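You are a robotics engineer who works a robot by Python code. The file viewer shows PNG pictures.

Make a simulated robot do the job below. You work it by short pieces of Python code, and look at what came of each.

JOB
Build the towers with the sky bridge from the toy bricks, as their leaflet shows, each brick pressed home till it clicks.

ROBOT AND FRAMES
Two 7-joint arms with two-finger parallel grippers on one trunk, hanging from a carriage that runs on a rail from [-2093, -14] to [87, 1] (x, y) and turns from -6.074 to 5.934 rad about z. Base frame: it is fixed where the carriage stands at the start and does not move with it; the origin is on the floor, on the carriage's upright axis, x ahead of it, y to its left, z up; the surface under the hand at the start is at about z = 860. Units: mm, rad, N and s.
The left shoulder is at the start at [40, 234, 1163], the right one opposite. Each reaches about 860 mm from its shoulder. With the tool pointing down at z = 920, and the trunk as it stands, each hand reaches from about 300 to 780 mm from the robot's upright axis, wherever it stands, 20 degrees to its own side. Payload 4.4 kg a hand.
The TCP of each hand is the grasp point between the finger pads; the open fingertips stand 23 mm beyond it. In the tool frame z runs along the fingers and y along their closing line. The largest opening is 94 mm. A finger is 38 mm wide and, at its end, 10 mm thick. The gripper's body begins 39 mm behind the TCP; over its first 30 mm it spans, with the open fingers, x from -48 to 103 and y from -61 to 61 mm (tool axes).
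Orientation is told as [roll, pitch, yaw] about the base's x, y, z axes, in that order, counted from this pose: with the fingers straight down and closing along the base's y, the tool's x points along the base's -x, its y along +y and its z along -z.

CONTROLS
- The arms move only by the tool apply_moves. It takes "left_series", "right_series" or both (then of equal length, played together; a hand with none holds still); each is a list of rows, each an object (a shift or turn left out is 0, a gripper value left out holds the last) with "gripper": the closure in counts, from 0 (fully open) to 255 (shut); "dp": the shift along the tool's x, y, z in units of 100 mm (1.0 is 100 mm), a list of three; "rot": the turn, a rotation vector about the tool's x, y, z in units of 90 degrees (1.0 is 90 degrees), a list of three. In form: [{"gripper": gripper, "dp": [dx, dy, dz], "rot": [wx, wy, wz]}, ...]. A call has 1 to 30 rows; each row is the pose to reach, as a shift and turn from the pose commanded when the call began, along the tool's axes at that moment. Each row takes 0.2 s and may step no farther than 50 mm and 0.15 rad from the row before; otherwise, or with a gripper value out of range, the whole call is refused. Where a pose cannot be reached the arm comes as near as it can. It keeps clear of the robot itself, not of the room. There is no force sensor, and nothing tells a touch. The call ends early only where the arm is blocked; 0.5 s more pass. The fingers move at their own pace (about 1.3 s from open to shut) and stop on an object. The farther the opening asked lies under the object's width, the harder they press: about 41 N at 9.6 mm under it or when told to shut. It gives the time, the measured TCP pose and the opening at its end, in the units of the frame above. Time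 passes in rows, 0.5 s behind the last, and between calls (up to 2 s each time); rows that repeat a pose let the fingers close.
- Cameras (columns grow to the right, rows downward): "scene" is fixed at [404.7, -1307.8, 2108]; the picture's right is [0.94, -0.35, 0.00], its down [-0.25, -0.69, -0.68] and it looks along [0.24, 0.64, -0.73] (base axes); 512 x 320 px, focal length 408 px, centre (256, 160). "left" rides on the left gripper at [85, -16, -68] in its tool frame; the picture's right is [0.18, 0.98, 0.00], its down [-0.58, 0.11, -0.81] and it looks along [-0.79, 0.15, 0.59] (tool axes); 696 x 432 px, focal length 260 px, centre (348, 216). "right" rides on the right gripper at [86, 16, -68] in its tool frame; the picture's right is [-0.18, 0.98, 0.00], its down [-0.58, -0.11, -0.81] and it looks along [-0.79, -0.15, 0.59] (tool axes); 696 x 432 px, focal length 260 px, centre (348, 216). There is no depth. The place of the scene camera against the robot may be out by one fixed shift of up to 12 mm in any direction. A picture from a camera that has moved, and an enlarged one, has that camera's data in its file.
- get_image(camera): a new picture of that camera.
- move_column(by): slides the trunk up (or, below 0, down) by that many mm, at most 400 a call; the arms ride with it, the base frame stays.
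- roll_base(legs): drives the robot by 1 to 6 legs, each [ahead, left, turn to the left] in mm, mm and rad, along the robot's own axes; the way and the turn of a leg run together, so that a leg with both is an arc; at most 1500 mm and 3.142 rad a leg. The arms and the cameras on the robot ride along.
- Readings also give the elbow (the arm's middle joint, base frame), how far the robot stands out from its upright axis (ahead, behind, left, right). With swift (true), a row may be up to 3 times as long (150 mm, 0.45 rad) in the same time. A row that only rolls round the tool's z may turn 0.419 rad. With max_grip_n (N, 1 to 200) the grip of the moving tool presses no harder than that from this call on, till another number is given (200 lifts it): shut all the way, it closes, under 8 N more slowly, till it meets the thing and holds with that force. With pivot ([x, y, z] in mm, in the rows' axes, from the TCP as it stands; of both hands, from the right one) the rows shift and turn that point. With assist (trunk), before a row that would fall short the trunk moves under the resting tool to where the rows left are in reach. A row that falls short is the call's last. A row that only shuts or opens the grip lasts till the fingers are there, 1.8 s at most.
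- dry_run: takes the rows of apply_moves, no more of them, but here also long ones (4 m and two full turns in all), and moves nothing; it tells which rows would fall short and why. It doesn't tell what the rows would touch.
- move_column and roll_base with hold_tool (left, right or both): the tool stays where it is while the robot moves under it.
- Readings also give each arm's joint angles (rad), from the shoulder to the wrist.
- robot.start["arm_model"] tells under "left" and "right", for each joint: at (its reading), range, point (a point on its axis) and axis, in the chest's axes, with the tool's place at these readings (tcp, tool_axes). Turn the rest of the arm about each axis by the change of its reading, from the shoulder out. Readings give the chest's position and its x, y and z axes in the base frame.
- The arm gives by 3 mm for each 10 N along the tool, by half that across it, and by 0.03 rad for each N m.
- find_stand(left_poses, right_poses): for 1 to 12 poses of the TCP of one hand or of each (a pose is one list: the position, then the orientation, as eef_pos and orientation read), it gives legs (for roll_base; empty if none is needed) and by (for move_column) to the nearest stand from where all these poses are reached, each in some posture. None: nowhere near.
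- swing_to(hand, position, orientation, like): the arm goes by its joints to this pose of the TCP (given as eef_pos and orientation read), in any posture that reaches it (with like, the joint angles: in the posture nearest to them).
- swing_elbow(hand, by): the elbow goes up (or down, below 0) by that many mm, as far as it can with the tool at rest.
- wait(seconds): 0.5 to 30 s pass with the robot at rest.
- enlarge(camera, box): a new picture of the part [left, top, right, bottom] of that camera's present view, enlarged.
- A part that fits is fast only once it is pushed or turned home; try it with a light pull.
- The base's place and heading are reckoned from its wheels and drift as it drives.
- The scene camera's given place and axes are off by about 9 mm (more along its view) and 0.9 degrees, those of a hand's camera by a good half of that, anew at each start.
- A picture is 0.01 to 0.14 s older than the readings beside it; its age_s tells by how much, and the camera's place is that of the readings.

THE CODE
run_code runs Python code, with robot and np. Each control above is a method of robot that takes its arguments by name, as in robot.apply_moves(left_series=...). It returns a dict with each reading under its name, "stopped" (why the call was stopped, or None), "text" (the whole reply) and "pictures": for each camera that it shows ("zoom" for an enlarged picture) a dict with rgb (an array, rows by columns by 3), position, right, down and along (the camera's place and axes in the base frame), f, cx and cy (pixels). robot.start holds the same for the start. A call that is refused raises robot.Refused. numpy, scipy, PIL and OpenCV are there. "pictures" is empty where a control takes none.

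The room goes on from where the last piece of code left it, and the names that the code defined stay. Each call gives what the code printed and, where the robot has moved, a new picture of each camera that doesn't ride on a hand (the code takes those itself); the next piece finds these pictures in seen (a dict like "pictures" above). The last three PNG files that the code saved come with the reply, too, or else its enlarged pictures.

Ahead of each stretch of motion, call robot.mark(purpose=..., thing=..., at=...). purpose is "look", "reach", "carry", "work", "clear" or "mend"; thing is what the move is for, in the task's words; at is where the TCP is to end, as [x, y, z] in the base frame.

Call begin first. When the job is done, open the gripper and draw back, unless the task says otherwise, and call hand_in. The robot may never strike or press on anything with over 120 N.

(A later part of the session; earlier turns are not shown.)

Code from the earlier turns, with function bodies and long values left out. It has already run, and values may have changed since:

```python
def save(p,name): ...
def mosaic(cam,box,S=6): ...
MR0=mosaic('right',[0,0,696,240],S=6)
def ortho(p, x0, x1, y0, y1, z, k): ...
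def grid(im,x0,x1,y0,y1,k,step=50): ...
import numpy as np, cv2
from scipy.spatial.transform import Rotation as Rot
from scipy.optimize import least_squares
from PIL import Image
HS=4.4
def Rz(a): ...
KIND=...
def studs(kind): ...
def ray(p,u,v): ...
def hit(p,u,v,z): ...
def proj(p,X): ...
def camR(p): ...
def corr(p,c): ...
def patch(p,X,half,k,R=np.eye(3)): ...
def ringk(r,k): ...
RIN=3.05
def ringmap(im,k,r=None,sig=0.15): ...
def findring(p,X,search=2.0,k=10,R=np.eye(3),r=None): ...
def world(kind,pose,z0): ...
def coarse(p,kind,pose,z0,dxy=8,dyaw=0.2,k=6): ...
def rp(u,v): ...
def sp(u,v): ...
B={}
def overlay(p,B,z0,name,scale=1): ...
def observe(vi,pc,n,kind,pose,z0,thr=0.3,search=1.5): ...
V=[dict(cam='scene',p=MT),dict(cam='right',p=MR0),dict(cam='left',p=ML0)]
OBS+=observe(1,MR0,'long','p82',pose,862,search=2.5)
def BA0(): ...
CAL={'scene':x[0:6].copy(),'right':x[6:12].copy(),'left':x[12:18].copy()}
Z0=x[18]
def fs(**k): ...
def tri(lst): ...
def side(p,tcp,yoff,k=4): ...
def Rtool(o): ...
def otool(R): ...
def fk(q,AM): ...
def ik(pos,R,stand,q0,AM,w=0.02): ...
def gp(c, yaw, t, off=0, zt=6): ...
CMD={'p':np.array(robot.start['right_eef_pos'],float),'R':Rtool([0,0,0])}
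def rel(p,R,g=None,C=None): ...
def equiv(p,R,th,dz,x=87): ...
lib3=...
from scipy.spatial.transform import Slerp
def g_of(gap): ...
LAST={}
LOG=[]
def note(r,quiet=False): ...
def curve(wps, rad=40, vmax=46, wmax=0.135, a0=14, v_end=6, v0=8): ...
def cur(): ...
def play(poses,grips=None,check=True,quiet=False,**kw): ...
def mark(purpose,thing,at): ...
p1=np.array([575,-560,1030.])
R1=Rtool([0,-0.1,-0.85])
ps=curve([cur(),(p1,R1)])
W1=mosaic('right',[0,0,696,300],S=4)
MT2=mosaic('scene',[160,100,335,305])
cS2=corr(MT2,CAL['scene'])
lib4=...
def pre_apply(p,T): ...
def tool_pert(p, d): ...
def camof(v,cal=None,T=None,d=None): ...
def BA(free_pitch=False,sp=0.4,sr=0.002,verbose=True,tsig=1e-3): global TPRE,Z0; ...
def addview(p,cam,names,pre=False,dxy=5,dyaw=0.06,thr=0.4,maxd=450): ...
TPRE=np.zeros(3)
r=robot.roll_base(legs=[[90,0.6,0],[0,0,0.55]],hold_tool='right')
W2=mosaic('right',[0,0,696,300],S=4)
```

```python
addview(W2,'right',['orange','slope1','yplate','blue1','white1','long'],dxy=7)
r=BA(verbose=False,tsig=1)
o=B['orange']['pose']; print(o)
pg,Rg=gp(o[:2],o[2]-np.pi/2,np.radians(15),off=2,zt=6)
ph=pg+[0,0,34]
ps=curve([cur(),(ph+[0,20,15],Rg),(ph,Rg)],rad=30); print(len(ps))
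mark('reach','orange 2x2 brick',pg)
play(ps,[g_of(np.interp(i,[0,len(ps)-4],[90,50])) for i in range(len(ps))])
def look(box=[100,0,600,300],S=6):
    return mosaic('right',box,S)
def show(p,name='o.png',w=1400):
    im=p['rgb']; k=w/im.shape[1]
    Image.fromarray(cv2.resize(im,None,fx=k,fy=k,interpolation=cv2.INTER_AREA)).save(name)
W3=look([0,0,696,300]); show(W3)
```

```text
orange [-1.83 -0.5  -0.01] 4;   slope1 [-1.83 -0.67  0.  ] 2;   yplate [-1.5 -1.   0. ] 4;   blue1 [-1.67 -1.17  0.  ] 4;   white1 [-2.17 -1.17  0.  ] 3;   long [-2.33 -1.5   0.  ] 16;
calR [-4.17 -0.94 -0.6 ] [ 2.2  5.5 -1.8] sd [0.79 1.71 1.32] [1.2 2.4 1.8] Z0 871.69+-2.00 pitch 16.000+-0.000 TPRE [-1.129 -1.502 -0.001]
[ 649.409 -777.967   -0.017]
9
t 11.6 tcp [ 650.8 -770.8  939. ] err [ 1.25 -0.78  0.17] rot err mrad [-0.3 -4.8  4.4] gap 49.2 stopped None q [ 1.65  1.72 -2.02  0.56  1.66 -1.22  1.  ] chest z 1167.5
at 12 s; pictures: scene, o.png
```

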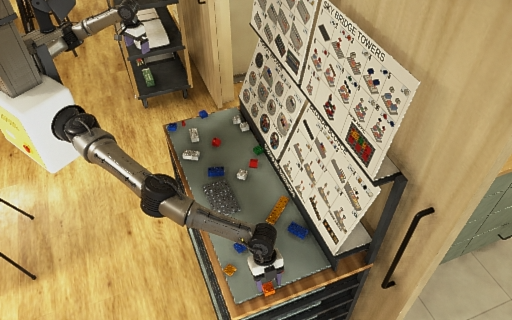

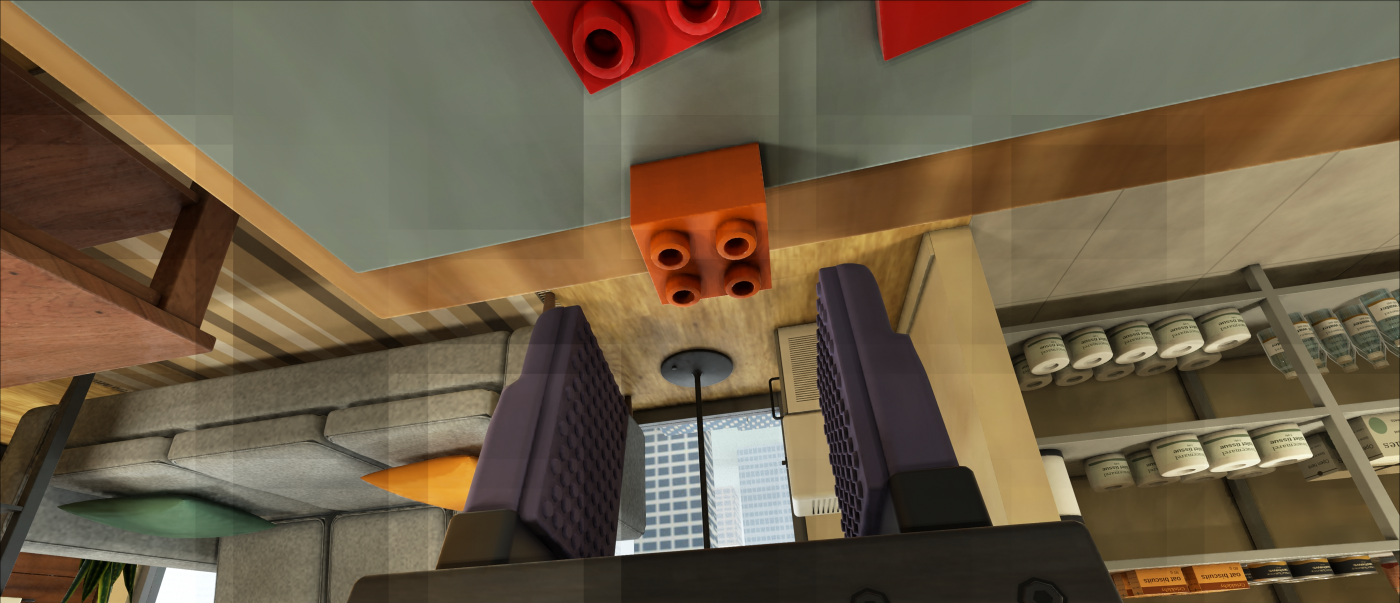

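```python
addview(W3,'right',['orange','slope1'],dxy=5)
r=BA(tsig=1)
print(B['orange']['pose'])
def toolcam(p,cal=None):
    # camera in tool frame
    q=corr(p,CAL['right'] if cal is None else cal); Rt=p['Rt']; o=dict(q)
    o['position']=Rt.T@(q['position']-p['tcp'])
    for k in('right','down','along'): o[k]=Rt.T@q[k]
    return o
for w in (W1,W2,W3):
    t=toolcam(w,np.zeros(6)); print(t['position'],t['right'],t['down'],t['along'])
print(toolcam(W3)['position'])
W2b=W2
def crop(p,box,k,pts=None,lines=None):
    l,t,r_,b=[int(v) for v in box]; im=cv2.resize(p['rgb'][t:b,l:r_],None,fx=k,fy=k,interpolation=cv2.INTER_CUBIC)
    im=(255*(im/255.)**0.7).astype(np.uint8)
    for a,b_ in (lines or []):
        A=(proj(p,a)-[l,t])*k; Bq=(proj(p,b_)-[l,t])*k
        cv2.line(im,tuple(np.round(A*16).astype(int).tolist()),tuple(np.round(Bq*16).astype(int).tolist()),(0,255,0),1,cv2.LINE_AA,4)
    return im
def fl_(gap):
    L=[]
    for s in(-1,1):
        y=s*gap/2; L+=[([19,y,-20],[19,y,23]),([19,y,23],[-19,y,23]),([19,y,23],[19,y+10*s,23]),([-19,y,23],[-19,y,-20])]
    return L
Image.fromarray(crop(toolcam(W3),[1400,400,3000,1700],1,lines=fl_(49.2))).save('o.png')
Image.fromarray(crop(toolcam(W2),[600,400,2400,1150],1,lines=fl_(94.1))).save('o2.png')
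```

```text
orange [ 0.17  0.67 -0.01] 4;
calR [-3.6  -1.59 -0.59] [ 2.6  7.5 -3. ] sd [0.63 1.65 1.24] [1.1 2.  1.5] Z0 871.23+-1.93 pitch 16.000+-0.000 TPRE [-1.081 -1.38  -0.   ]
 view 0 scene 131 med 0.06 max 0.3
 view 1 right 123 med 0.04 max 0.4 [ 0.22 -0.2   0.13] [-0.6 -0.1 -0.6]
 view 2 left 20 med 0.07 max 0.2
 view 3 right 33 med 0.07 max 0.2 [-0.18  0.21 -0.31] [ 0.4 -0.1  1.4]
 view 4 scene 53 med 0.07 max 0.8
 view 5 right 33 med 0.06 max 0.2 [0.05 0.22 0.47] [-0.3 -0.6  0.4]
 view 6 right 4 med 0.20 max 0.4 [-0.05 -0.22 -0.3 ] [ 0.8 -0.3  0.3]
[ 650.559 -776.803   -0.015]
[ 86.471  16.388 -68.559] [-0.184  0.983  0.   ] [-0.581 -0.109 -0.806] [-0.792 -0.149  0.592]
[ 85.255  13.791 -66.717] [-0.184  0.983 -0.001] [-0.58  -0.109 -0.807] [-0.793 -0.148  0.591]
[ 85.017  15.626 -68.69 ] [-0.186  0.983  0.003] [-0.583 -0.108 -0.805] [-0.791 -0.151  0.593]
[ 87.079  12.345 -67.766]
at 12 s; pictures: o.png, o2.png
```

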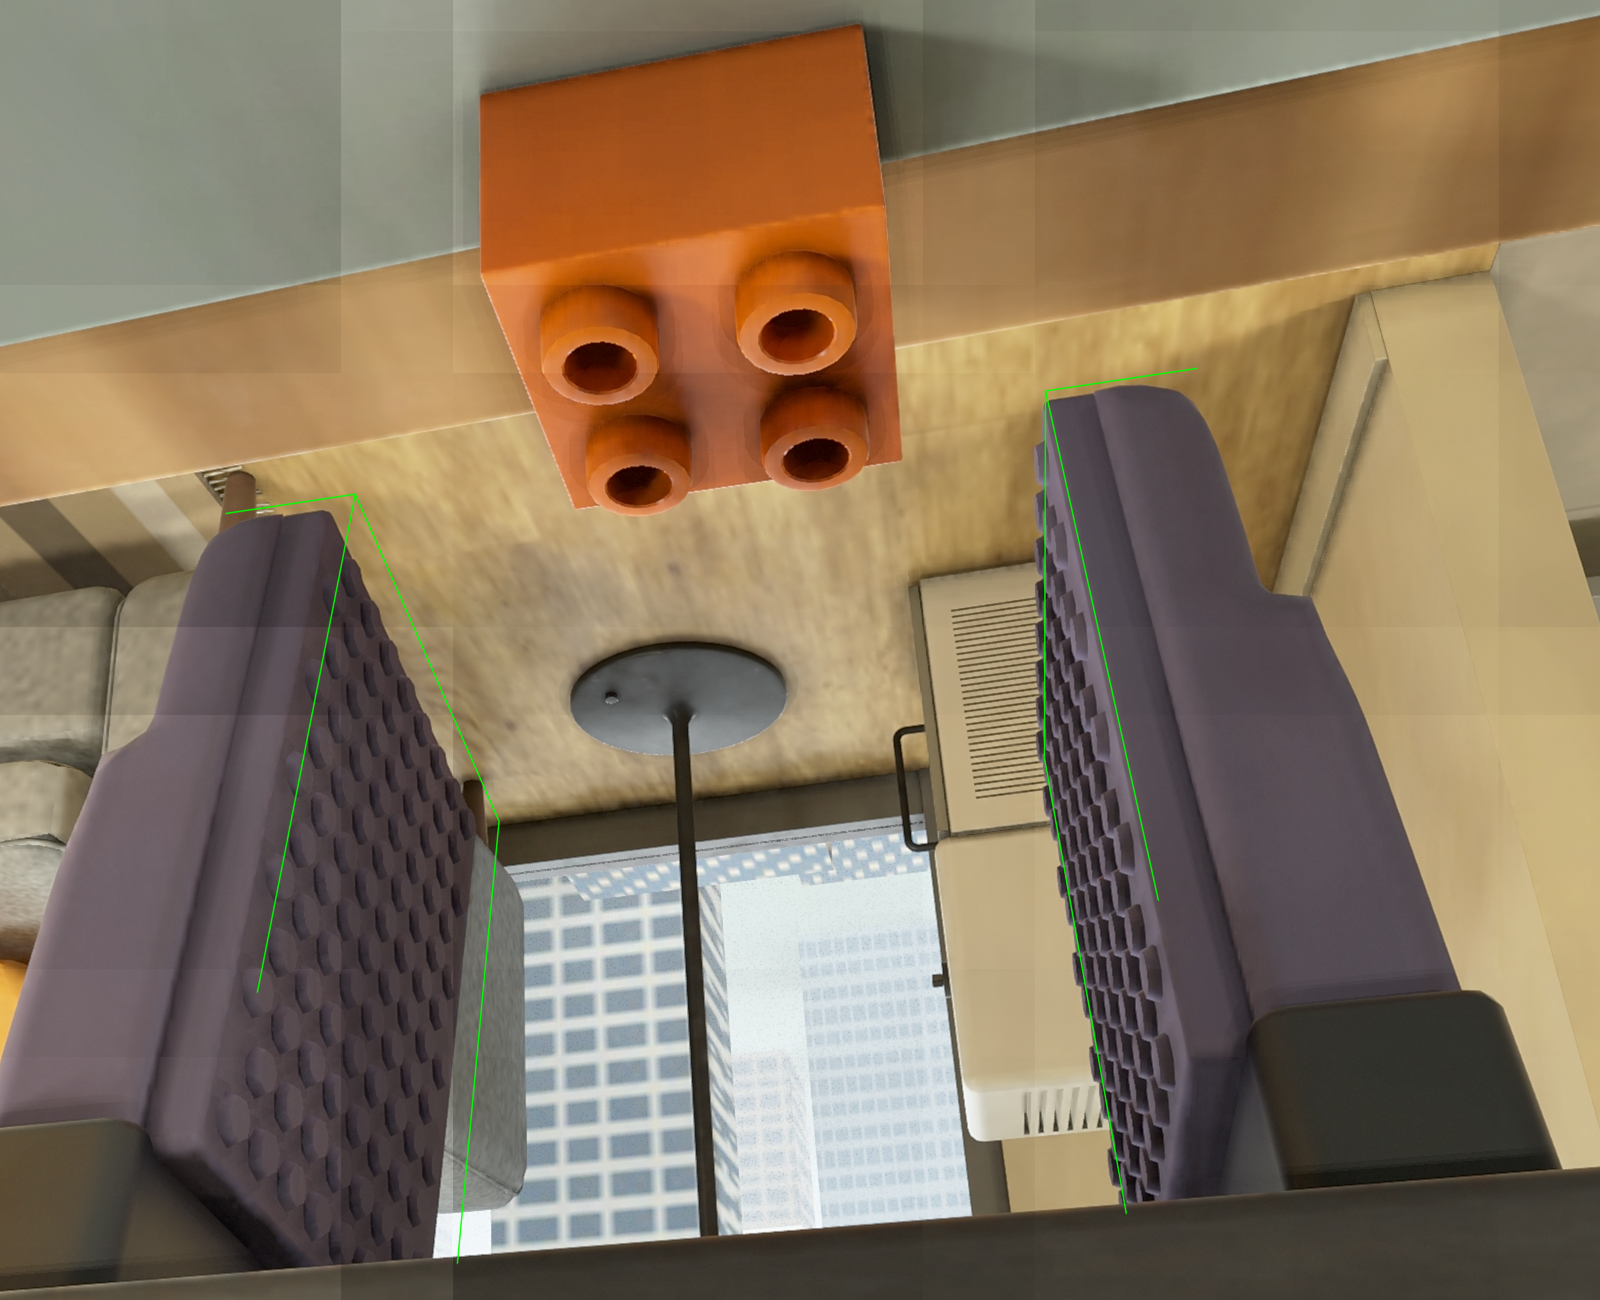

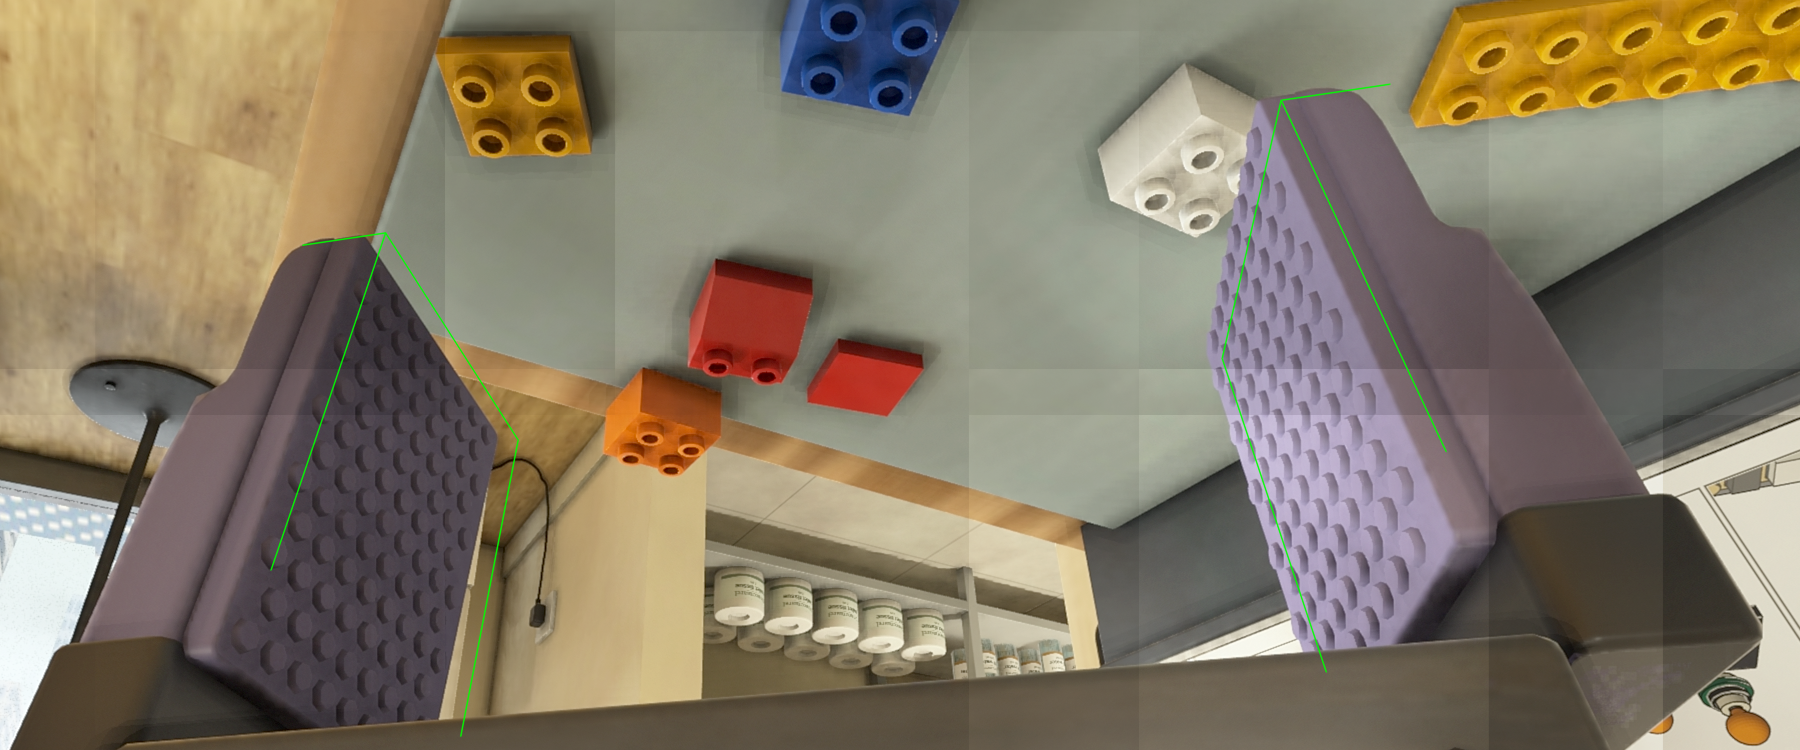

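```python
r=robot.get_image(camera='right'); print({k:v for k,v in r.items() if k!='pictures'})
p=r['pictures']['right']; print(p['position'],W3['position'],p['along'],W3['along'],p['age_s'],W3['age_s'])
r=robot.dry_run(right_series=[{'dp':[0,0,0.01]}]); print({k:v for k,v in r.items() if k!='pictures'})
for w in (MR0,W1,W2,W3): print(w['position'],w['tcp'],w.get('cmd',[0])[0],w['age_s'])
```

```text
{'stopped': None, 'text': 'taken', 'taken': ''}
[ 667.5 -671.1  983.4] [ 667.5 -671.1  983.4] [-0.161 -0.915 -0.369] [-0.161 -0.915 -0.369] 0.041 0.041
{'stopped': None, 'text': 'every row is in reach', 'every row is in reach': ''}
[ 449.6 -295.3 1232.7] [ 536.6 -311.2 1164.1] 0 0.037
[ 526.8 -482.  1089.7] [ 575.6 -562.7 1030.1] [ 575. -560. 1030.] 0.023
[ 525.6 -483.2 1088.5] [ 575.8 -560.9 1030.6] [ 575. -560. 1030.] 0.019
[ 667.5 -671.1  983.4] [ 650.8 -770.8  939. ] [ 649.547 -770.016  938.828] 0.041
at 12 s; pictures: scene
```

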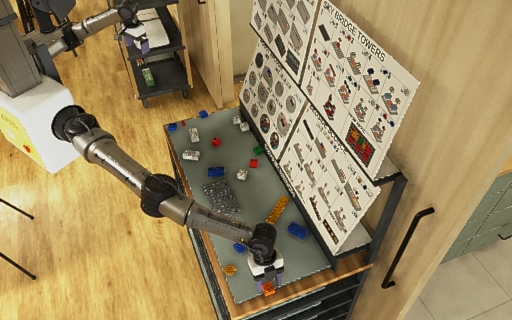

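```python
CN=np.array([85.5,16.0,-68.0])
RN=camR(dict(right=np.array([-0.184,0.983,0.0]),down=np.array([-0.5815,-0.1087,-0.806]),along=np.array([-0.792,-0.1485,0.592])))
def settool(p):
    p['Rt']=camR(p)@RN.T; p['tcp']=p['position']-p['Rt']@CN
for w in (MR0,W1,W2,W3):
    settool(w); print(w['tcp'],otool(w['Rt']),w.get('cmd',[0])[0])
def addview(p,cam,names,pre=False,dxy=5,dyaw=0.06,thr=0.4,maxd=450):
    if cam=='right': settool(p); p['cmd']=cur()
    v=dict(cam=cam,p=p,pre=pre); V.append(v); vi=len(V)-1; pc=camof(v)
    for n in names:
        b=B[n]; z=Z0+b.get('z',0)
        if b['kind']=='tile': continue
        X=np.array([*b['pose'][:2],z]); 
        if cam!='scene' and (np.linalg.norm(X-pc['position'])>maxd or (X-pc['position'])@pc['along']<15): continue
        pose,s=coarse(pc,b['kind'],b['pose'],z,dxy=dxy,dyaw=dyaw)
        o=observe(vi,pc,n,b['kind'],pose,z,thr=thr,search=1.3)
        if len(o)>=min(2,len(studs(b['kind']))):
            OBS.extend(o); print('  ',n,(pose-b['pose']).round(2),len(o),end=';')
    print(); return vi
FO=[(W3,-49.2/2,(1730,912)),(W3,49.2/2,(2447,800)),(W2,-94.1/2,(964,637)),(W2,94.1/2,(1858,500))]
def ff(x):
    cal=np.concatenate([x[:3],CAL['right'][3:]])
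    return np.concatenate([proj(toolcam(w,cal),[19,y+np.sign(y)*x[3],23])-uv for w,y,uv in FO])
s=least_squares(ff,np.zeros(4)); print(s.x,s.fun,toolcam(W3,np.concatenate([s.x[:3],CAL['right'][3:]]))['position'],toolcam(W3)['position'])
```

```text
[ 535.178 -311.168 1164.767] [ 0.    -0.001  0.001] 0
[ 575.195 -561.715 1030.592] [ 0.001 -0.1   -0.853] [ 575. -560. 1030.]
[ 574.522 -562.669 1029.495] [ 0.003 -0.102 -0.849] [ 575. -560. 1030.]
[ 650.093 -770.949  939.612] [ 0.003 -0.26  -1.587] [ 649.547 -770.016  938.828]
[-3.385 -1.423 -2.248  1.384] [-0.865 -2.596  0.026  3.016  0.344 -2.809  0.837  1.632] [ 88.732  13.161 -68.184] [ 87.554  12.718 -67.064]
at 12 s; pictures: none, as the robot has not moved
```

```python
CPRI=RN.T@(np.array([88.2,13.1,-68.5])-CN)
lib4=lib4.replace("x[6:9]/3,","(x[6:9]-CPRI)/0.5,"); lib4=lib4[:lib4.index('def addview')]; exec(lib4)
r=BA(tsig=1,sp=0.5)
def truetool(v):
    return v['p']['tcp']+v['d'][:3], Rot.from_rotvec(v['d'][3:]).as_matrix()@v['p']['Rt']
tp,tR=truetool(V[-1]); OFF=tp-CMD['p']; OFR=tR@CMD['R'].T; print('off',OFF,Rot.from_matrix(OFR).as_rotvec()*1000)
o=B['orange']['pose']; print(o,Z0)
pg,Rg=gp(o[:2],o[2]-np.pi/2,np.radians(15),off=2,zt=6)
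ps=curve([cur(),(pg-OFF,Rg)],v_end=4); print(len(ps),pg)
play(ps+[ps[-1]],[g_of(50)]*len(ps)+[g_of(19)])
W4=look([0,0,696,300]); settool(W4); print(W4['tcp'],otool(W4['Rt'])); show(W4)
```

```text
calR [-3.39 -0.78 -1.76] [ 2.5  8.1 -3.4] sd [0.4  0.47 0.45] [1.1 1.9 1.4] Z0 872.52+-0.56 pitch 16.000+-0.000 TPRE [-0.962 -1.207  0.   ]
 view 0 scene 131 med 0.06 max 0.3
 view 1 right 123 med 0.04 max 0.4 [ 0.32 -0.08  0.07] [-0.7 -0.  -0.6]
 view 2 left 20 med 0.07 max 0.2
 view 3 right 33 med 0.06 max 0.2 [-0.25  0.08 -0.34] [ 0.4 -0.1  1.3]
 view 4 scene 53 med 0.07 max 0.8
 view 5 right 33 med 0.06 max 0.2 [0.19 0.25 0.46] [-0.2 -0.5  0.6]
 view 6 right 4 med 0.20 max 0.4 [-0.18 -0.25 -0.25] [ 0.7 -0.3  0.3]
off [ 0.364 -1.185  0.533] [ 2.509 -3.322  2.249]
[ 650.8   -776.064   -0.014] 872.5234109652727
3 [ 650.913 -768.112  905.657]
t 13.2 tcp [ 652.4 -768.   904.8] err [ 1.85 -1.07 -0.32] rot err mrad [ 0.7 -4.8 -0.6] gap 30.3 stopped None q [ 1.71  1.67 -2.35  0.5   1.93 -1.1   0.97] chest z 1167.5
[ 650.631 -767.858  906.307] [ 0.005 -0.262 -1.587]
at 13 s; pictures: scene, o.png
```

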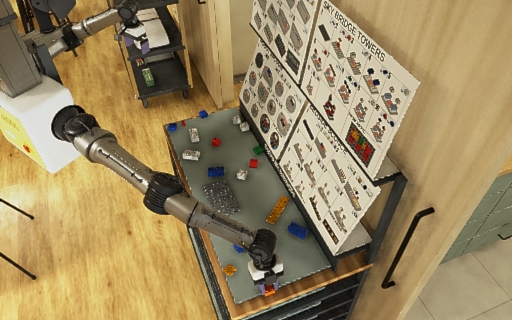

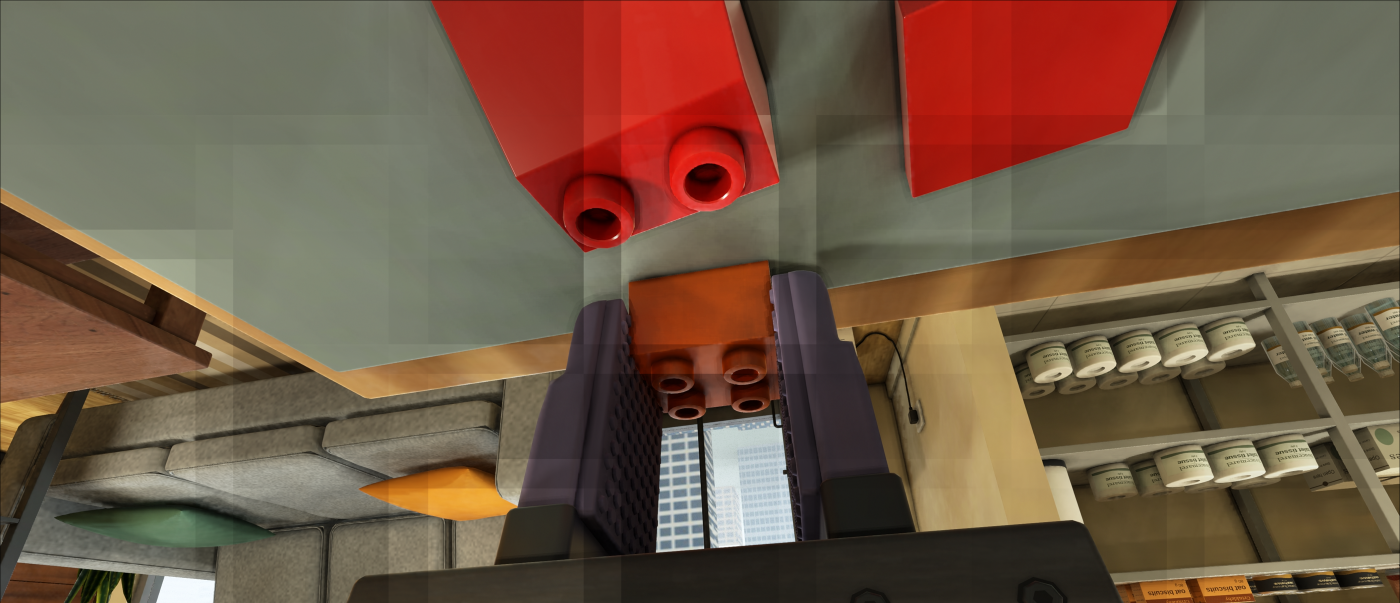

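```python
lib5=r'''
CLR=0.1; LIP=3.4
def model(kind,clr=None,hs=None,h=None,lip=None,rin=None):
    # sample points: position, tangent, two face normals, type (0 edge, 1 hole rim)
    clr=CLR if clr is None else clr; hs=HS if hs is None else hs; lip=LIP if lip is None else lip; rin=rin or RIN
    nx,ny,hh=KIND[kind]; h=h or hh; a=nx*8-clr; b=ny*8-clr; out=[]
    X,Y,Z=np.eye(3)
    def seg(p,q,n1,n2,n):
        p=np.array(p,float); q=np.array(q,float); d=(q-p)/np.linalg.norm(q-p)
        for t in np.linspace(0.1,0.9,n): out.append((p+t*(q-p),d,n1,n2,0))
    if kind=='round':
        for t in np.arange(32)/32*2*np.pi:
            e=np.array([np.cos(t),np.sin(t),0]); d=np.array([-e[1],e[0],0])
            out.append((e*a+Z*h,d,e,Z,0)); out.append((e*a,d,e,-Z,0))
    else:
        if kind=='slope':
            prof=[(-a,0),(a,0),(a,h),(0,h),(-a,lip)]
        else: prof=[(-a,0),(a,0),(a,h),(-a,h)]
        N=[]
        for i in range(len(prof)):
            d=np.array(prof[(i+1)%len(prof)])-prof[i]; d=d/np.linalg.norm(d); N.append(np.array([d[1],0,-d[0]]))
        for i,(x,z) in enumerate(prof):
            seg([x,-b,z],[x,b,z],N[i-1],N[i],6*ny)
            x2,z2=prof[(i+1)%len(prof)]
            n=6*nx if abs(z2-z)<1e-6 else (8 if hh>10 else 4)
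            for s in(-1,1): seg([x,s*b,z],[x2,s*b,z2],N[i],s*Y,n)
    for S in studs(kind):
        c=np.array([S[0],S[1],h+hs])
        for t in np.arange(16)/16*2*np.pi:
            e=np.array([np.cos(t),np.sin(t),0]); out.append((c+e*rin,np.array([-e[1],e[0],0]),Z,Z,1))
    return [np.array([o[k] for o in out]) for k in range(5)]
def logimg(p):
    if 'log' not in p: p['log']=cv2.GaussianBlur(np.log(p['rgb'].astype(np.float32)+20),(0,0),1.0)
    return p['log']
def edges(p,M,R,t,search=1.0,mask=None):
    Pm,D,N1,N2,ty=M; X=Pm@R.T+t; view=p['position']-X; dist=np.linalg.norm(view,axis=1); view/=dist[:,None]
    c1=((N1@R.T)*view).sum(1); c2=((N2@R.T)*view).sum(1)
    vis=(np.maximum(c1,c2)>0.1)&(np.minimum(abs(c1),abs(c2))>0.04)
    if mask is not None: vis&=mask(X)
    uv=proj(p,X); tg=proj(p,X+0.2*D@R.T)-uv; tg/=np.linalg.norm(tg,axis=1)[:,None]+1e-9; nr=np.stack([-tg[:,1],tg[:,0]],1)
    H,W=p['rgb'].shape[:2]; vis&=(uv[:,0]>20)&(uv[:,0]<W-20)&(uv[:,1]>20)&(uv[:,1]<H-20)&((X-p['position'])@p['along']>10)
    idx=np.where(vis)[0]
    if len(idx)==0: return idx,np.zeros((0,2)),np.zeros((0,2)),np.zeros(0),np.zeros(0)
    ppm=p['f']/((X[idx]-p['position'])@p['along']); n=int(max(4,np.median(ppm)*search)); s=np.arange(-n-1,n+2)
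    Lg=logimg(p); acc=0
    for o in(-1.5,0,1.5):
        Q=(uv[idx,None]+nr[idx,None]*s[None,:,None]+o*tg[idx,None]-0.5).astype(np.float32)
        acc=acc+cv2.remap(Lg,Q[...,0],Q[...,1],cv2.INTER_LINEAR)/3
    gr=(acc[:,2:]-acc[:,:-2])/2; g=np.linalg.norm(gr,axis=2); s=s[1:-1]
    Dw=D[idx]@R.T; outw=np.cross(Dw,R[:,2]); sg=np.sign(((proj(p,X[idx]+0.2*outw)-uv[idx])*nr[idx]).sum(1))
    hole=ty[idx]==1; g[hole]=np.maximum(gr[hole].sum(2)*sg[hole,None],0)/1.7
    k=(g*np.exp(-0.5*(s/(0.8*n))**2)).argmax(1); ok=(k>0)&(k<len(s)-1); k=np.clip(k,1,len(s)-2); a=np.arange(len(idx))
    den=g[a,k-1]-2*g[a,k]+g[a,k+1]; off=s[k]+np.clip(0.5*(g[a,k-1]-g[a,k+1])/np.where(den<-1e-9,den,-1),-1,1)
    w=np.clip((g[a,k]-0.012)/0.04,0,1)*ok; keep=w>0
    return idx[keep],(uv[idx]+nr[idx]*off[:,None])[keep],nr[idx][keep],w[keep],ppm[keep]
def fitpose(p,kind,R,t,sig=(5,5,5,.1,.1,.1),searches=(2,1,0.5,0.4),mask=None,M=None,se=0.15):
    M=M or model(kind); c=np.array([0,0,KIND[kind][2]/2]); x=np.zeros(6); sig=np.array(sig,float)
    def pose(x):
        R2=R@Rot.from_rotvec(x[3:]).as_matrix(); return R2,t+R@(x[:3]+c)-R2@c
    for sr in searches:
        idx,uv,nr,w,ppm=edges(p,M,*pose(x),search=sr,mask=mask)
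        def e(x):
            R2,t2=pose(x); return ((proj(p,M[0][idx]@R2.T+t2)-uv)*nr).sum(1)/ppm
        def f(x):
            r=e(x); s_=max(sr/5,0.06); r=np.sign(r)*s_*np.sqrt(np.log1p((r/s_)**2))
            return np.concatenate([r*w/se,x/sig])
        s=least_squares(f,x,x_scale=np.minimum(sig,[1,1,1,.03,.03,.03])); x=s.x
    r=e(x); R2,t2=pose(x)
    return R2,t2,dict(n=len(idx),inl=int((abs(r)<0.12).sum()),med=round(float(np.median(abs(r))),3),x=x.round(3),sd=np.sqrt(np.diag(np.linalg.inv(s.jac.T@s.jac))).round(3))
def draw(p,items,name='o.png',pad=60,w=1100,box=None):
    U=[]
    for kind,R,t,col in items:
        Pm,D,N1,N2,ty=model(kind); X=Pm@R.T+t; view=p['position']-X
        vis=np.maximum(((N1@R.T)*view).sum(1),((N2@R.T)*view).sum(1))>0
        vis&=(X-p['position'])@p['along']>10
        U.append((proj(p,X[vis]),col))
    A=np.vstack([u for u,_ in U]); H,W=p['rgb'].shape[:2]
    l,t_,r_,b=box or (max(0,int(A[:,0].min()-pad)),max(0,int(A[:,1].min()-pad)),min(W,int(A[:,0].max()+pad)),min(H,int(A[:,1].max()+pad)))
    k=min(w/(r_-l),w/(b-t_)); im=cv2.resize(p['rgb'][t_:b,l:r_],None,fx=k,fy=k,interpolation=cv2.INTER_AREA if k<1 else cv2.INTER_CUBIC)
    im=(255*(im/255.)**0.7).astype(np.uint8)
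    for u,col in U:
        for q in (u-[l,t_])*k-0.5:
            if abs(q).max()<1e4: cv2.circle(im,(int(q[0]*16),int(q[1]*16)),20,col,-1,cv2.LINE_AA,4)
    if name: Image.fromarray(im).save(name)
    return im
def RT(n): 
    b=B[n]; return Rz(b['pose'][2]),np.array([b['pose'][0],b['pose'][1],Z0+b.get('z',0)])
'''
exec(lib5)
c3=camof(V[6]); c4=corr(W4,CAL['right'])
for c,n in [(c3,'orange'),(c4,'slope1'),(c4,'orange')]:
    R,t,info=fitpose(c,B[n]['kind'],*RT(n)); print(n,t,Rot.from_matrix(R).as_euler('xyz'),info)
    # shape fit
    kind=B[n]['kind']; idx,uv,nr,w,ppm=edges(c,model(kind),R,t,0.6)
    def f(x):
        M=model(kind,clr=x[6],hs=x[7],h=x[8],rin=x[9]); R2=R@Rot.from_rotvec(x[3:6]).as_matrix()
        return ((proj(c,M[0][idx]@R2.T+t+x[:3])-uv)*nr).sum(1)/ppm*w
    s=least_squares(f,[0,0,0,0,0,0,0.1,4.4,19.2,2.97],loss='cauchy',f_scale=0.05); print('  shape',s.x,np.median(abs(s.fun)))
    draw(c,[(kind,R,t,(0,255,0))],'o_%s%d.png'%(n,c is c4),w=700)
```

```text
orange [ 650.767 -777.49   871.529] [-0.006 -0.003 -0.011] {'n': 118, 'inl': 86, 'med': 0.063, 'x': array([-0.04 , -1.365, -0.995, -0.006, -0.003,  0.003]), 'sd': array([0.064, 0.156, 0.153, 0.003, 0.004, 0.004])}
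  shape [ 0.046  1.339  1.262  0.004  0.003 -0.002  0.339  4.462 18.933  3.027] 0.03278532936925184
slope1 [ 649.945 -708.906  872.164] [-0.001  0.    -1.359] {'n': 84, 'inl': 75, 'med': 0.018, 'x': array([-1.133,  0.237, -0.359, -0.001,  0.   , -0.001]), 'sd': array([0.158, 0.08 , 0.166, 0.006, 0.006, 0.005])}
  shape [ 0.137  0.302  3.185  0.    -0.002 -0.     0.232  4.296 16.451  2.94 ] 0.00836738367505082
orange [ 650.436 -776.157  872.112] [-0.001  0.002 -0.013] {'n': 117, 'inl': 86, 'med': 0.065, 'x': array([-0.341, -0.093, -0.411, -0.001,  0.002,  0.001]), 'sd': array([0.068, 0.179, 0.098, 0.003, 0.004, 0.005])}
  shape [ 0.136  1.223  0.762  0.003  0.     0.001  0.329  4.255 19.124  3.045] 0.021065919839493373
at 13 s; pictures: o_orange0.png, o_slope11.png, o_orange1.png
```

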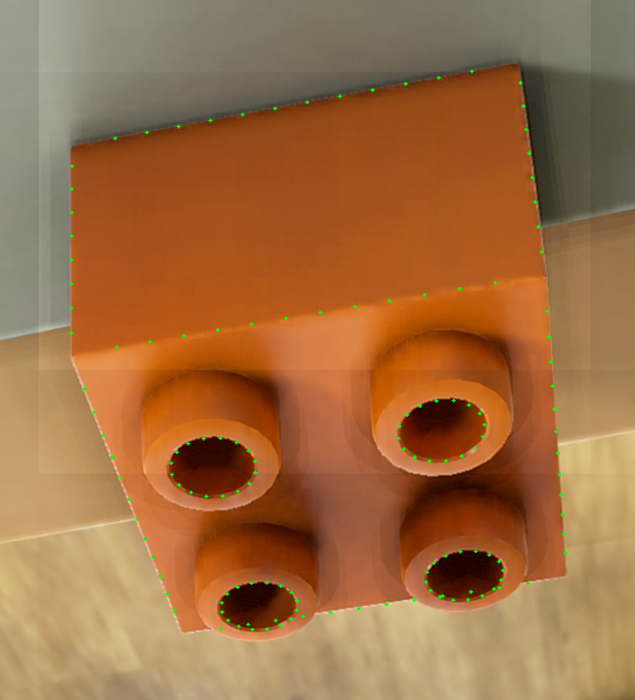

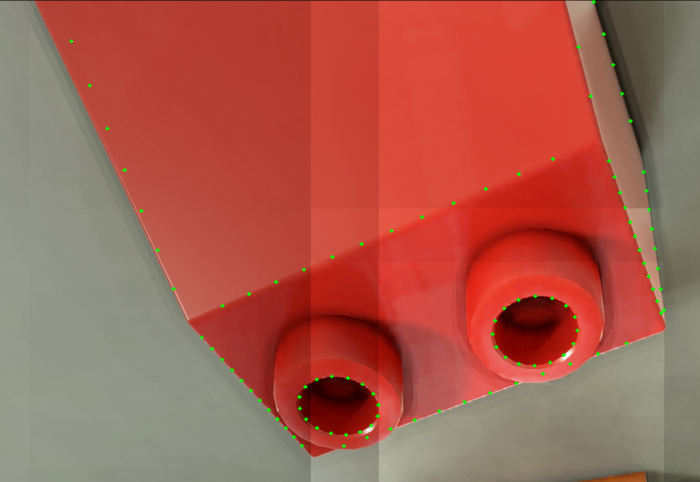

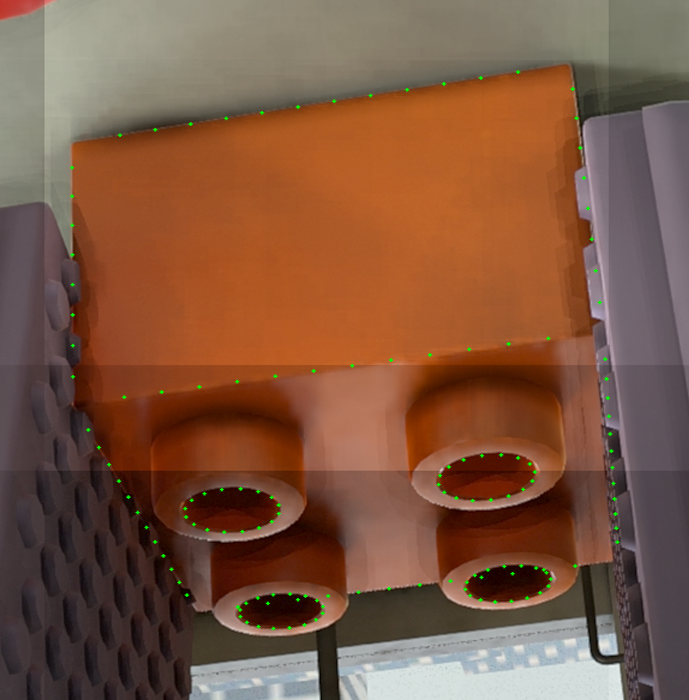

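```python
def mosaic(cam,box,S=6):
    base=robot.get_image(camera=cam)['pictures'][cam]
    H,W=base['rgb'].shape[:2]
    l,t,r_,b=box; w=W/S; h=H/S
    out=np.zeros((int((b-t)*S),int((r_-l)*S),3),np.float32); wt=np.zeros(out.shape[:2],np.float32)
    nx=max(1,int(np.ceil((r_-l-w)/(w*0.82)))+1); ny=max(1,int(np.ceil((b-t-h)/(h*0.8)))+1)
    for x in np.linspace(l,max(l,r_-w),nx):
        for y in np.linspace(t,max(t,b-h),ny):
            bx=[int(round(x)),int(round(y)),min(W,int(round(x))+int(w)),min(H,int(round(y))+int(h))]
            z=robot.enlarge(camera=cam,box=bx)['pictures']['zoom']
            k=base['f']*S/z['f']
            if abs(k-1)<0.002: k=1.0
            ox=(base['cx']-l)*S-k*z['cx']; oy=(base['cy']-t)*S-k*z['cy']
            x0=max(0,int(ox)); y0=max(0,int(oy)); x1=min(out.shape[1],int(ox+k*W)+1); y1=min(out.shape[0],int(oy+k*H)+1)
            M=np.array([[k,0,ox+0.5*k-0.5-x0],[0,k,oy+0.5*k-0.5-y0]])
            im=cv2.warpAffine(z['rgb'].astype(np.float32),M,(x1-x0,y1-y0),flags=cv2.INTER_CUBIC,borderMode=cv2.BORDER_REPLICATE)
            m=np.outer(np.clip(np.minimum(np.arange(H)+.5,H-.5-np.arange(H))/80,0,1),np.clip(np.minimum(np.arange(W)+.5,W-.5-np.arange(W))/110,0,1)).astype(np.float32)
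            m=cv2.warpAffine(m,M,(x1-x0,y1-y0))
            out[y0:y1,x0:x1]+=im*m[...,None]; wt[y0:y1,x0:x1]+=m
    out/=np.maximum(wt,1e-9)[...,None]
    p=dict(base); p['rgb']=np.clip(out,0,255).astype(np.uint8); p['f']=base['f']*S; p['cx']=(base['cx']-l)*S; p['cy']=(base['cy']-t)*S
    if cam=='right': settool(p); p['cmd']=cur()
    return p
W4=look([0,0,696,300]); c4=corr(W4,CAL['right'])
CLR=0.3
items=[(c3,'orange'),(c4,'orange'),(camof(V[2]),'whiteL2'),(camof(V[2]),'blue2'),(camof(V[3]),'blue1'),(camof(V[3]),'long'),(camof(V[3]),'yplate'),(camof(V[1]),'blueL2'),(camof(V[1]),'base'),(camof(V[1]),'whiteL2'),(camof(V[3]),'slope1'),(camof(V[2]),'slope2')]
for c,n in items:
    kind=B[n]['kind']; R,t,info=fitpose(c,kind,*RT(n),sig=(3,3,3,.003,.003,.05))
    idx,uv,nr,w,ppm=edges(c,model(kind),R,t,0.8)
    def f(x):
        M=model(kind,clr=x[6],hs=x[7],h=x[8],rin=x[9],lip=x[10]); R2=R@Rot.from_rotvec(x[3:6]).as_matrix()
        return np.concatenate([((proj(c,M[0][idx]@R2.T+t+x[:3])-uv)*nr).sum(1)/ppm*w,x[3:5]*20,[(x[10]-3.4)*0.01]])
    s=least_squares(f,[0,0,0,0,0,0,CLR,4.4,KIND[kind][2],2.97,3.4],loss='cauchy',f_scale=0.05); print(n,(t-RT(n)[1]).round(2),'shape',s.x[:3].round(2),s.x[6:],np.median(abs(s.fun)).round(3))
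```

```text
orange [-0.09 -0.71 -0.48] shape [0.11 0.65 0.77] [ 0.35   4.445 18.944  3.023  3.4  ] 0.032
orange [-0.33  0.48 -0.15] shape [0.11 0.65 0.48] [ 0.344  4.267 19.136  3.046  3.4  ] 0.023
whiteL2 [0.04 0.08 0.39] shape [ 0.16 -0.12 -0.17] [ 0.24   4.219 19.025  2.877  3.4  ] 0.02
blue2 [ 0.75  0.07 -0.79] shape [-0.77  0.01  1.4 ] [ 0.325  4.58  18.619  2.861  3.4  ] 0.027
blue1 [ 0.37 -0.44 -0.6 ] shape [-0.41  0.49  1.09] [ 0.322  4.279 18.853  2.845  3.4  ] 0.029
long [ 1.53 -0.07 -1.1 ] shape [-1.44  0.09  1.69] [0.384 4.476 5.704 2.818 3.4  ] 0.036
yplate [ 0.36 -1.27 -1.38] shape [-0.37  1.48  2.  ] [0.33  4.66  5.809 2.865 3.4  ] 0.046
blueL2 [ 0.68  0.16 -0.85] shape [-0.87 -0.24  1.65] [ 0.368  4.075 18.972  2.852  3.4  ] 0.022
base [0.13 0.01 0.09] shape [-0.12 -0.02  1.13] [0.144 4.226 5.386 2.846 3.4  ] 0.028
whiteL2 [-0.03 -0.11  0.37] shape [-0.13 -0.15  0.44] [ 0.263  4.059 19.011  2.834  3.4  ] 0.028
slope1 [ 0.7  -1.3  -0.92] shape [-1.04  1.81  1.72] [ 0.391  4.291 18.942  2.813  4.205] 0.051
slope2 [ 0.96 -0.81 -0.38] shape [ 1.87 -2.16 -1.81] [ 0.193  4.035 19.312  2.917  5.039] 0.038
at 13 s; pictures: 398_zoom.png, 399_zoom.png, 400_zoom.png
```

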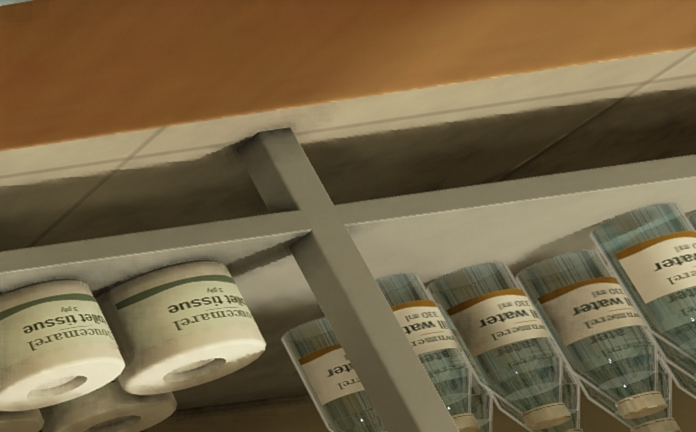

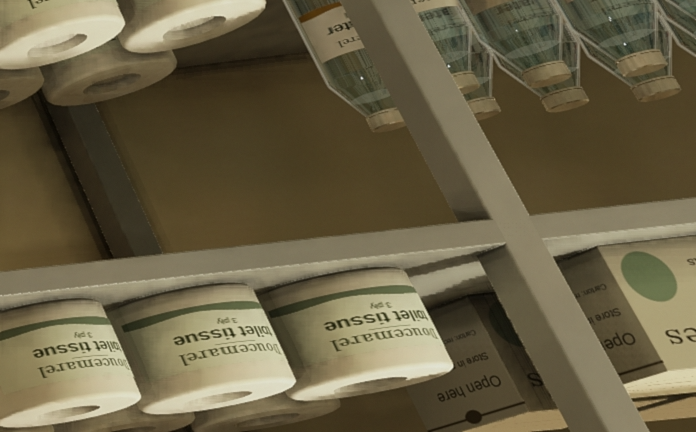

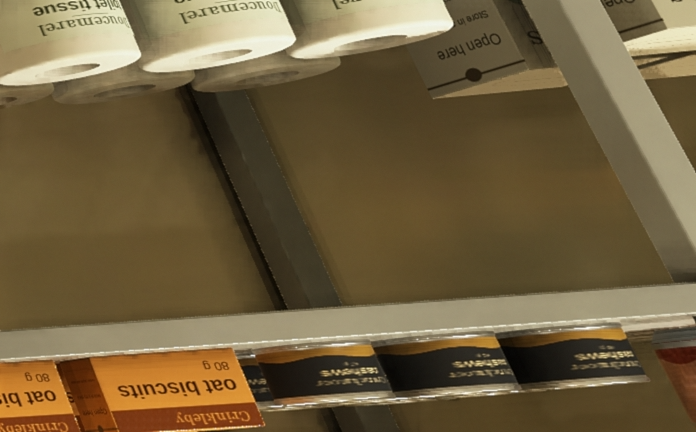

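```python
CLR=0.32; LIP=4.2
def tcam(p):
    q=corr(p,CAL['right']); o=dict(q); Rt=p['Rt']
    o['position']=Rt.T@(q['position']-p['tcp'])
    for k in('right','down','along'): o[k]=Rt.T@q[k]
    return o
def target(x,y,z,yaw=0):
    Rb,tb=RT('base'); return Rb@Rz(yaw),tb+Rb@np.array([x,y,z])
def toolfor(Rw,tw,H):
    R=Rw@H[0].T; return tw-R@H[1],R
R,t=RT('orange'); H=(W4['Rt'].T@R,W4['Rt'].T@(t-W4['tcp']))
R,t,info=fitpose(tcam(W4),'22',*H,sig=(2,2,2,.02,.02,.02)); print(t,info); H=(R,t)
Rw,tw=target(-16,0,6.4)
pt,Rt=toolfor(Rw,tw,H); print(pt,otool(Rt))
ph=pt+[0,0,13]-OFF
c=cur()
ps=curve([c,(c[0]+[0,4,52],c[1]),(ph+[0,-10,34],Rt),(ph,Rt)],rad=[22,50]); print(len(ps))
mark('carry','orange 2x2 brick',pt)
play(ps)
W5=look([0,0,696,300]); print(W5['tcp'],otool(W5['Rt'])); show(W5)
```

```text
[ 1.4   -0.278 34.753] {'n': 115, 'inl': 93, 'med': 0.053, 'x': array([-0.367,  0.517, -0.146,  0.003,  0.005,  0.001]), 'sd': array([0.06 , 0.176, 0.096, 0.003, 0.003, 0.004])}
[ 606.422 -370.231  912.828] [ 0.009 -0.265 -1.55 ]
13
t 16.2 tcp [ 607.2 -369.8  924.2] err [ 1.14 -0.75 -1.09] rot err mrad [-2.6 -1.5 -1.8] gap 30.3 stopped None q [ 1.47  1.86 -1.76  2.11  1.25 -1.49  2.39] chest z 1167.0
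[ 605.489 -369.143  926.758] [ 0.014 -0.268 -1.554]
at 16 s; pictures: scene, o.png
```

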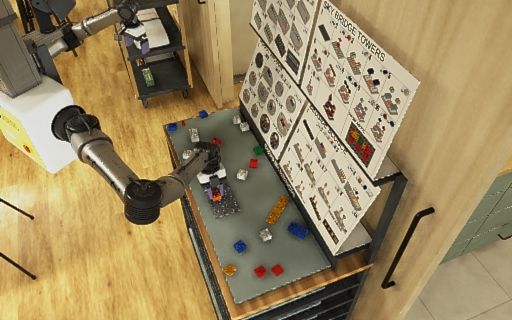

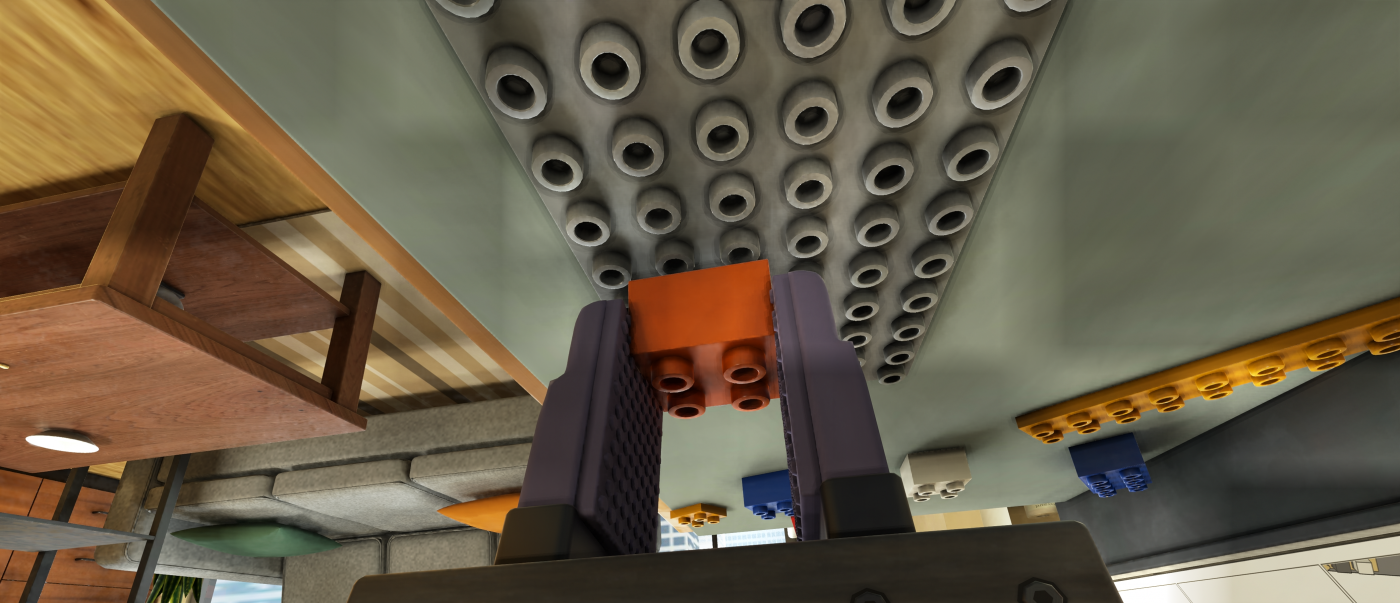

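```python
def pnp(c,pts,R,t,search=2.0,thr=0.45,sig=(5,5,5,.02,.02,.05)):
    # pts: stud tops in the object's frame
    sig=np.array(sig,float); R0_,t0_=R,t; cen=pts.mean(0); x=np.zeros(6)
    def pose(x):
        R2=R0_@Rot.from_rotvec(x[3:]).as_matrix(); return R2,t0_+R0_@(x[:3]+cen)-R2@cen
    for sr in (search,0.9):
        R,t=pose(x); I=[];U=[]
        for i,X in enumerate(pts@R.T+t):
            Y,s=findring(c,X,search=sr,R=R)
            if Y is not None and s>thr: I.append(i); U.append(proj(c,Y))
        U=np.array(U)
        def e(x):
            R2,t2=pose(x); X=pts[I]@R2.T+t2; return (proj(c,X)-U)*(((X-c['position'])@c['along'])/c['f'])[:,None]
        def f(x):
            r=e(x).ravel(); r=np.sign(r)*0.06*np.sqrt(np.log1p((r/0.06)**2)); return np.concatenate([r/0.04,x/sig])
        s=least_squares(f,x,x_scale=np.minimum(sig,[1,1,1,.03,.03,.03])); x=s.x
    r=e(x); return (*pose(x),dict(n=len(I),med=round(float(np.median(abs(r))),3),mx=round(float(abs(r).max()),2),x=x.round(3),sd=np.sqrt(np.diag(np.linalg.inv(s.jac.T@s.jac))).round(3)))
addview(W5,'right',['base'],dxy=5); r=BA(tsig=1,sp=0.5)
c5=corr(W5,CAL['right'])
Rb,tb,info=pnp(c5,studs('base'),*RT('base')); print(tb,Rot.from_matrix(Rb).as_euler('xyz'),info)
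R,t,info=fitpose(tcam(W5),'22',*H,sig=(2,2,2,.02,.02,.02)); print(t,info); H1=(R,t)
R,t,info=pnp(tcam(W5),studs('22'),*H1,sig=(2,2,2,.005,.005,.005),thr=0.3); print('studs only',t,info)
def inbase(W,H,Rb,tb):
    Rw=W['Rt']@H[0]; tw=W['Rt']@H[1]+W['tcp']; return Rb.T@(tw-tb),Rot.from_matrix(Rb.T@Rw).as_euler('xyz')
print(inbase(W5,H1,Rb,tb))
idx,uv,nr,w,ppm=edges(tcam(W5),model('22'),*H1,0.6); c=tcam(W5)
def f(x):
    M=model('22',clr=x[6],hs=x[7],h=x[8],rin=x[9]); R2=H1[0]@Rot.from_rotvec(x[3:6]).as_matrix()
    return ((proj(c,M[0][idx]@R2.T+H1[1]+x[:3])-uv)*nr).sum(1)/ppm*w
s=least_squares(f,[0,0,0,0,0,0,0.3,4.4,19.2,2.97],loss='cauchy',f_scale=0.05); print('  shape',s.x,np.median(abs(s.fun)))
draw(c,[('22',*H1,(0,255,0))]);
```

```text
base [1.33 0.33 0.  ] 24;
calR [-3.17 -0.8  -1.62] [ 2.9  7.7 -3. ] sd [0.39 0.46 0.42] [1.  1.5 1.1] Z0 872.73+-0.54 pitch 16.000+-0.000 TPRE [-0.17  -0.67  -0.001]
 view 0 scene 131 med 0.06 max 0.3
 view 1 right 123 med 0.04 max 0.4 [ 0.41 -0.14  0.41] [-0.8 -0.5 -0.4]
 view 2 left 20 med 0.07 max 0.2
 view 3 right 33 med 0.06 max 0.2 [-0.34  0.14 -0.01] [-0.  -0.3  1.6]
 view 4 scene 53 med 0.07 max 0.8
 view 5 right 33 med 0.06 max 0.2 [0.52 0.87 0.77] [-0.6 -0.8 -0.8]
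 view 6 right 4 med 0.19 max 0.4 [-0.22  0.27 -0.02] [ 0.4 -0.2 -0.1]
 view 7 right 24 med 0.20 max 0.8 [-0.29 -1.15 -1.22] [ 1.8 -0.   0.9]
[ 623.821 -376.01   873.993] [-0.002  0.     0.021] {'n': 29, 'med': 0.015, 'mx': 0.08, 'x': array([ 0.295,  1.052,  1.261, -0.002,  0.   , -0.001]), 'sd': array([0.009, 0.028, 0.026, 0.   , 0.001, 0.   ])}
[ 1.594 -0.049 34.945] {'n': 118, 'inl': 94, 'med': 0.056, 'x': array([ 0.211,  0.139, -0.234, -0.   , -0.002,  0.003]), 'sd': array([0.063, 0.196, 0.104, 0.003, 0.004, 0.004])}
studs only [ 1.374 -0.063 35.137] {'n': 4, 'med': 0.016, 'mx': 0.04, 'x': array([-0.02 , -0.222, -0.128, -0.002, -0.   , -0.001]), 'sd': array([0.043, 0.318, 0.156, 0.003, 0.003, 0.003])}
(array([-17.798,  -0.496,  18.642]), array([-0.001, -0.006,  0.002]))
  shape [ 0.435  0.112 -0.467  0.001 -0.001 -0.     0.41   4.307 19.196  3.049] 0.02091480041047821
at 16 s; pictures: o.png
```

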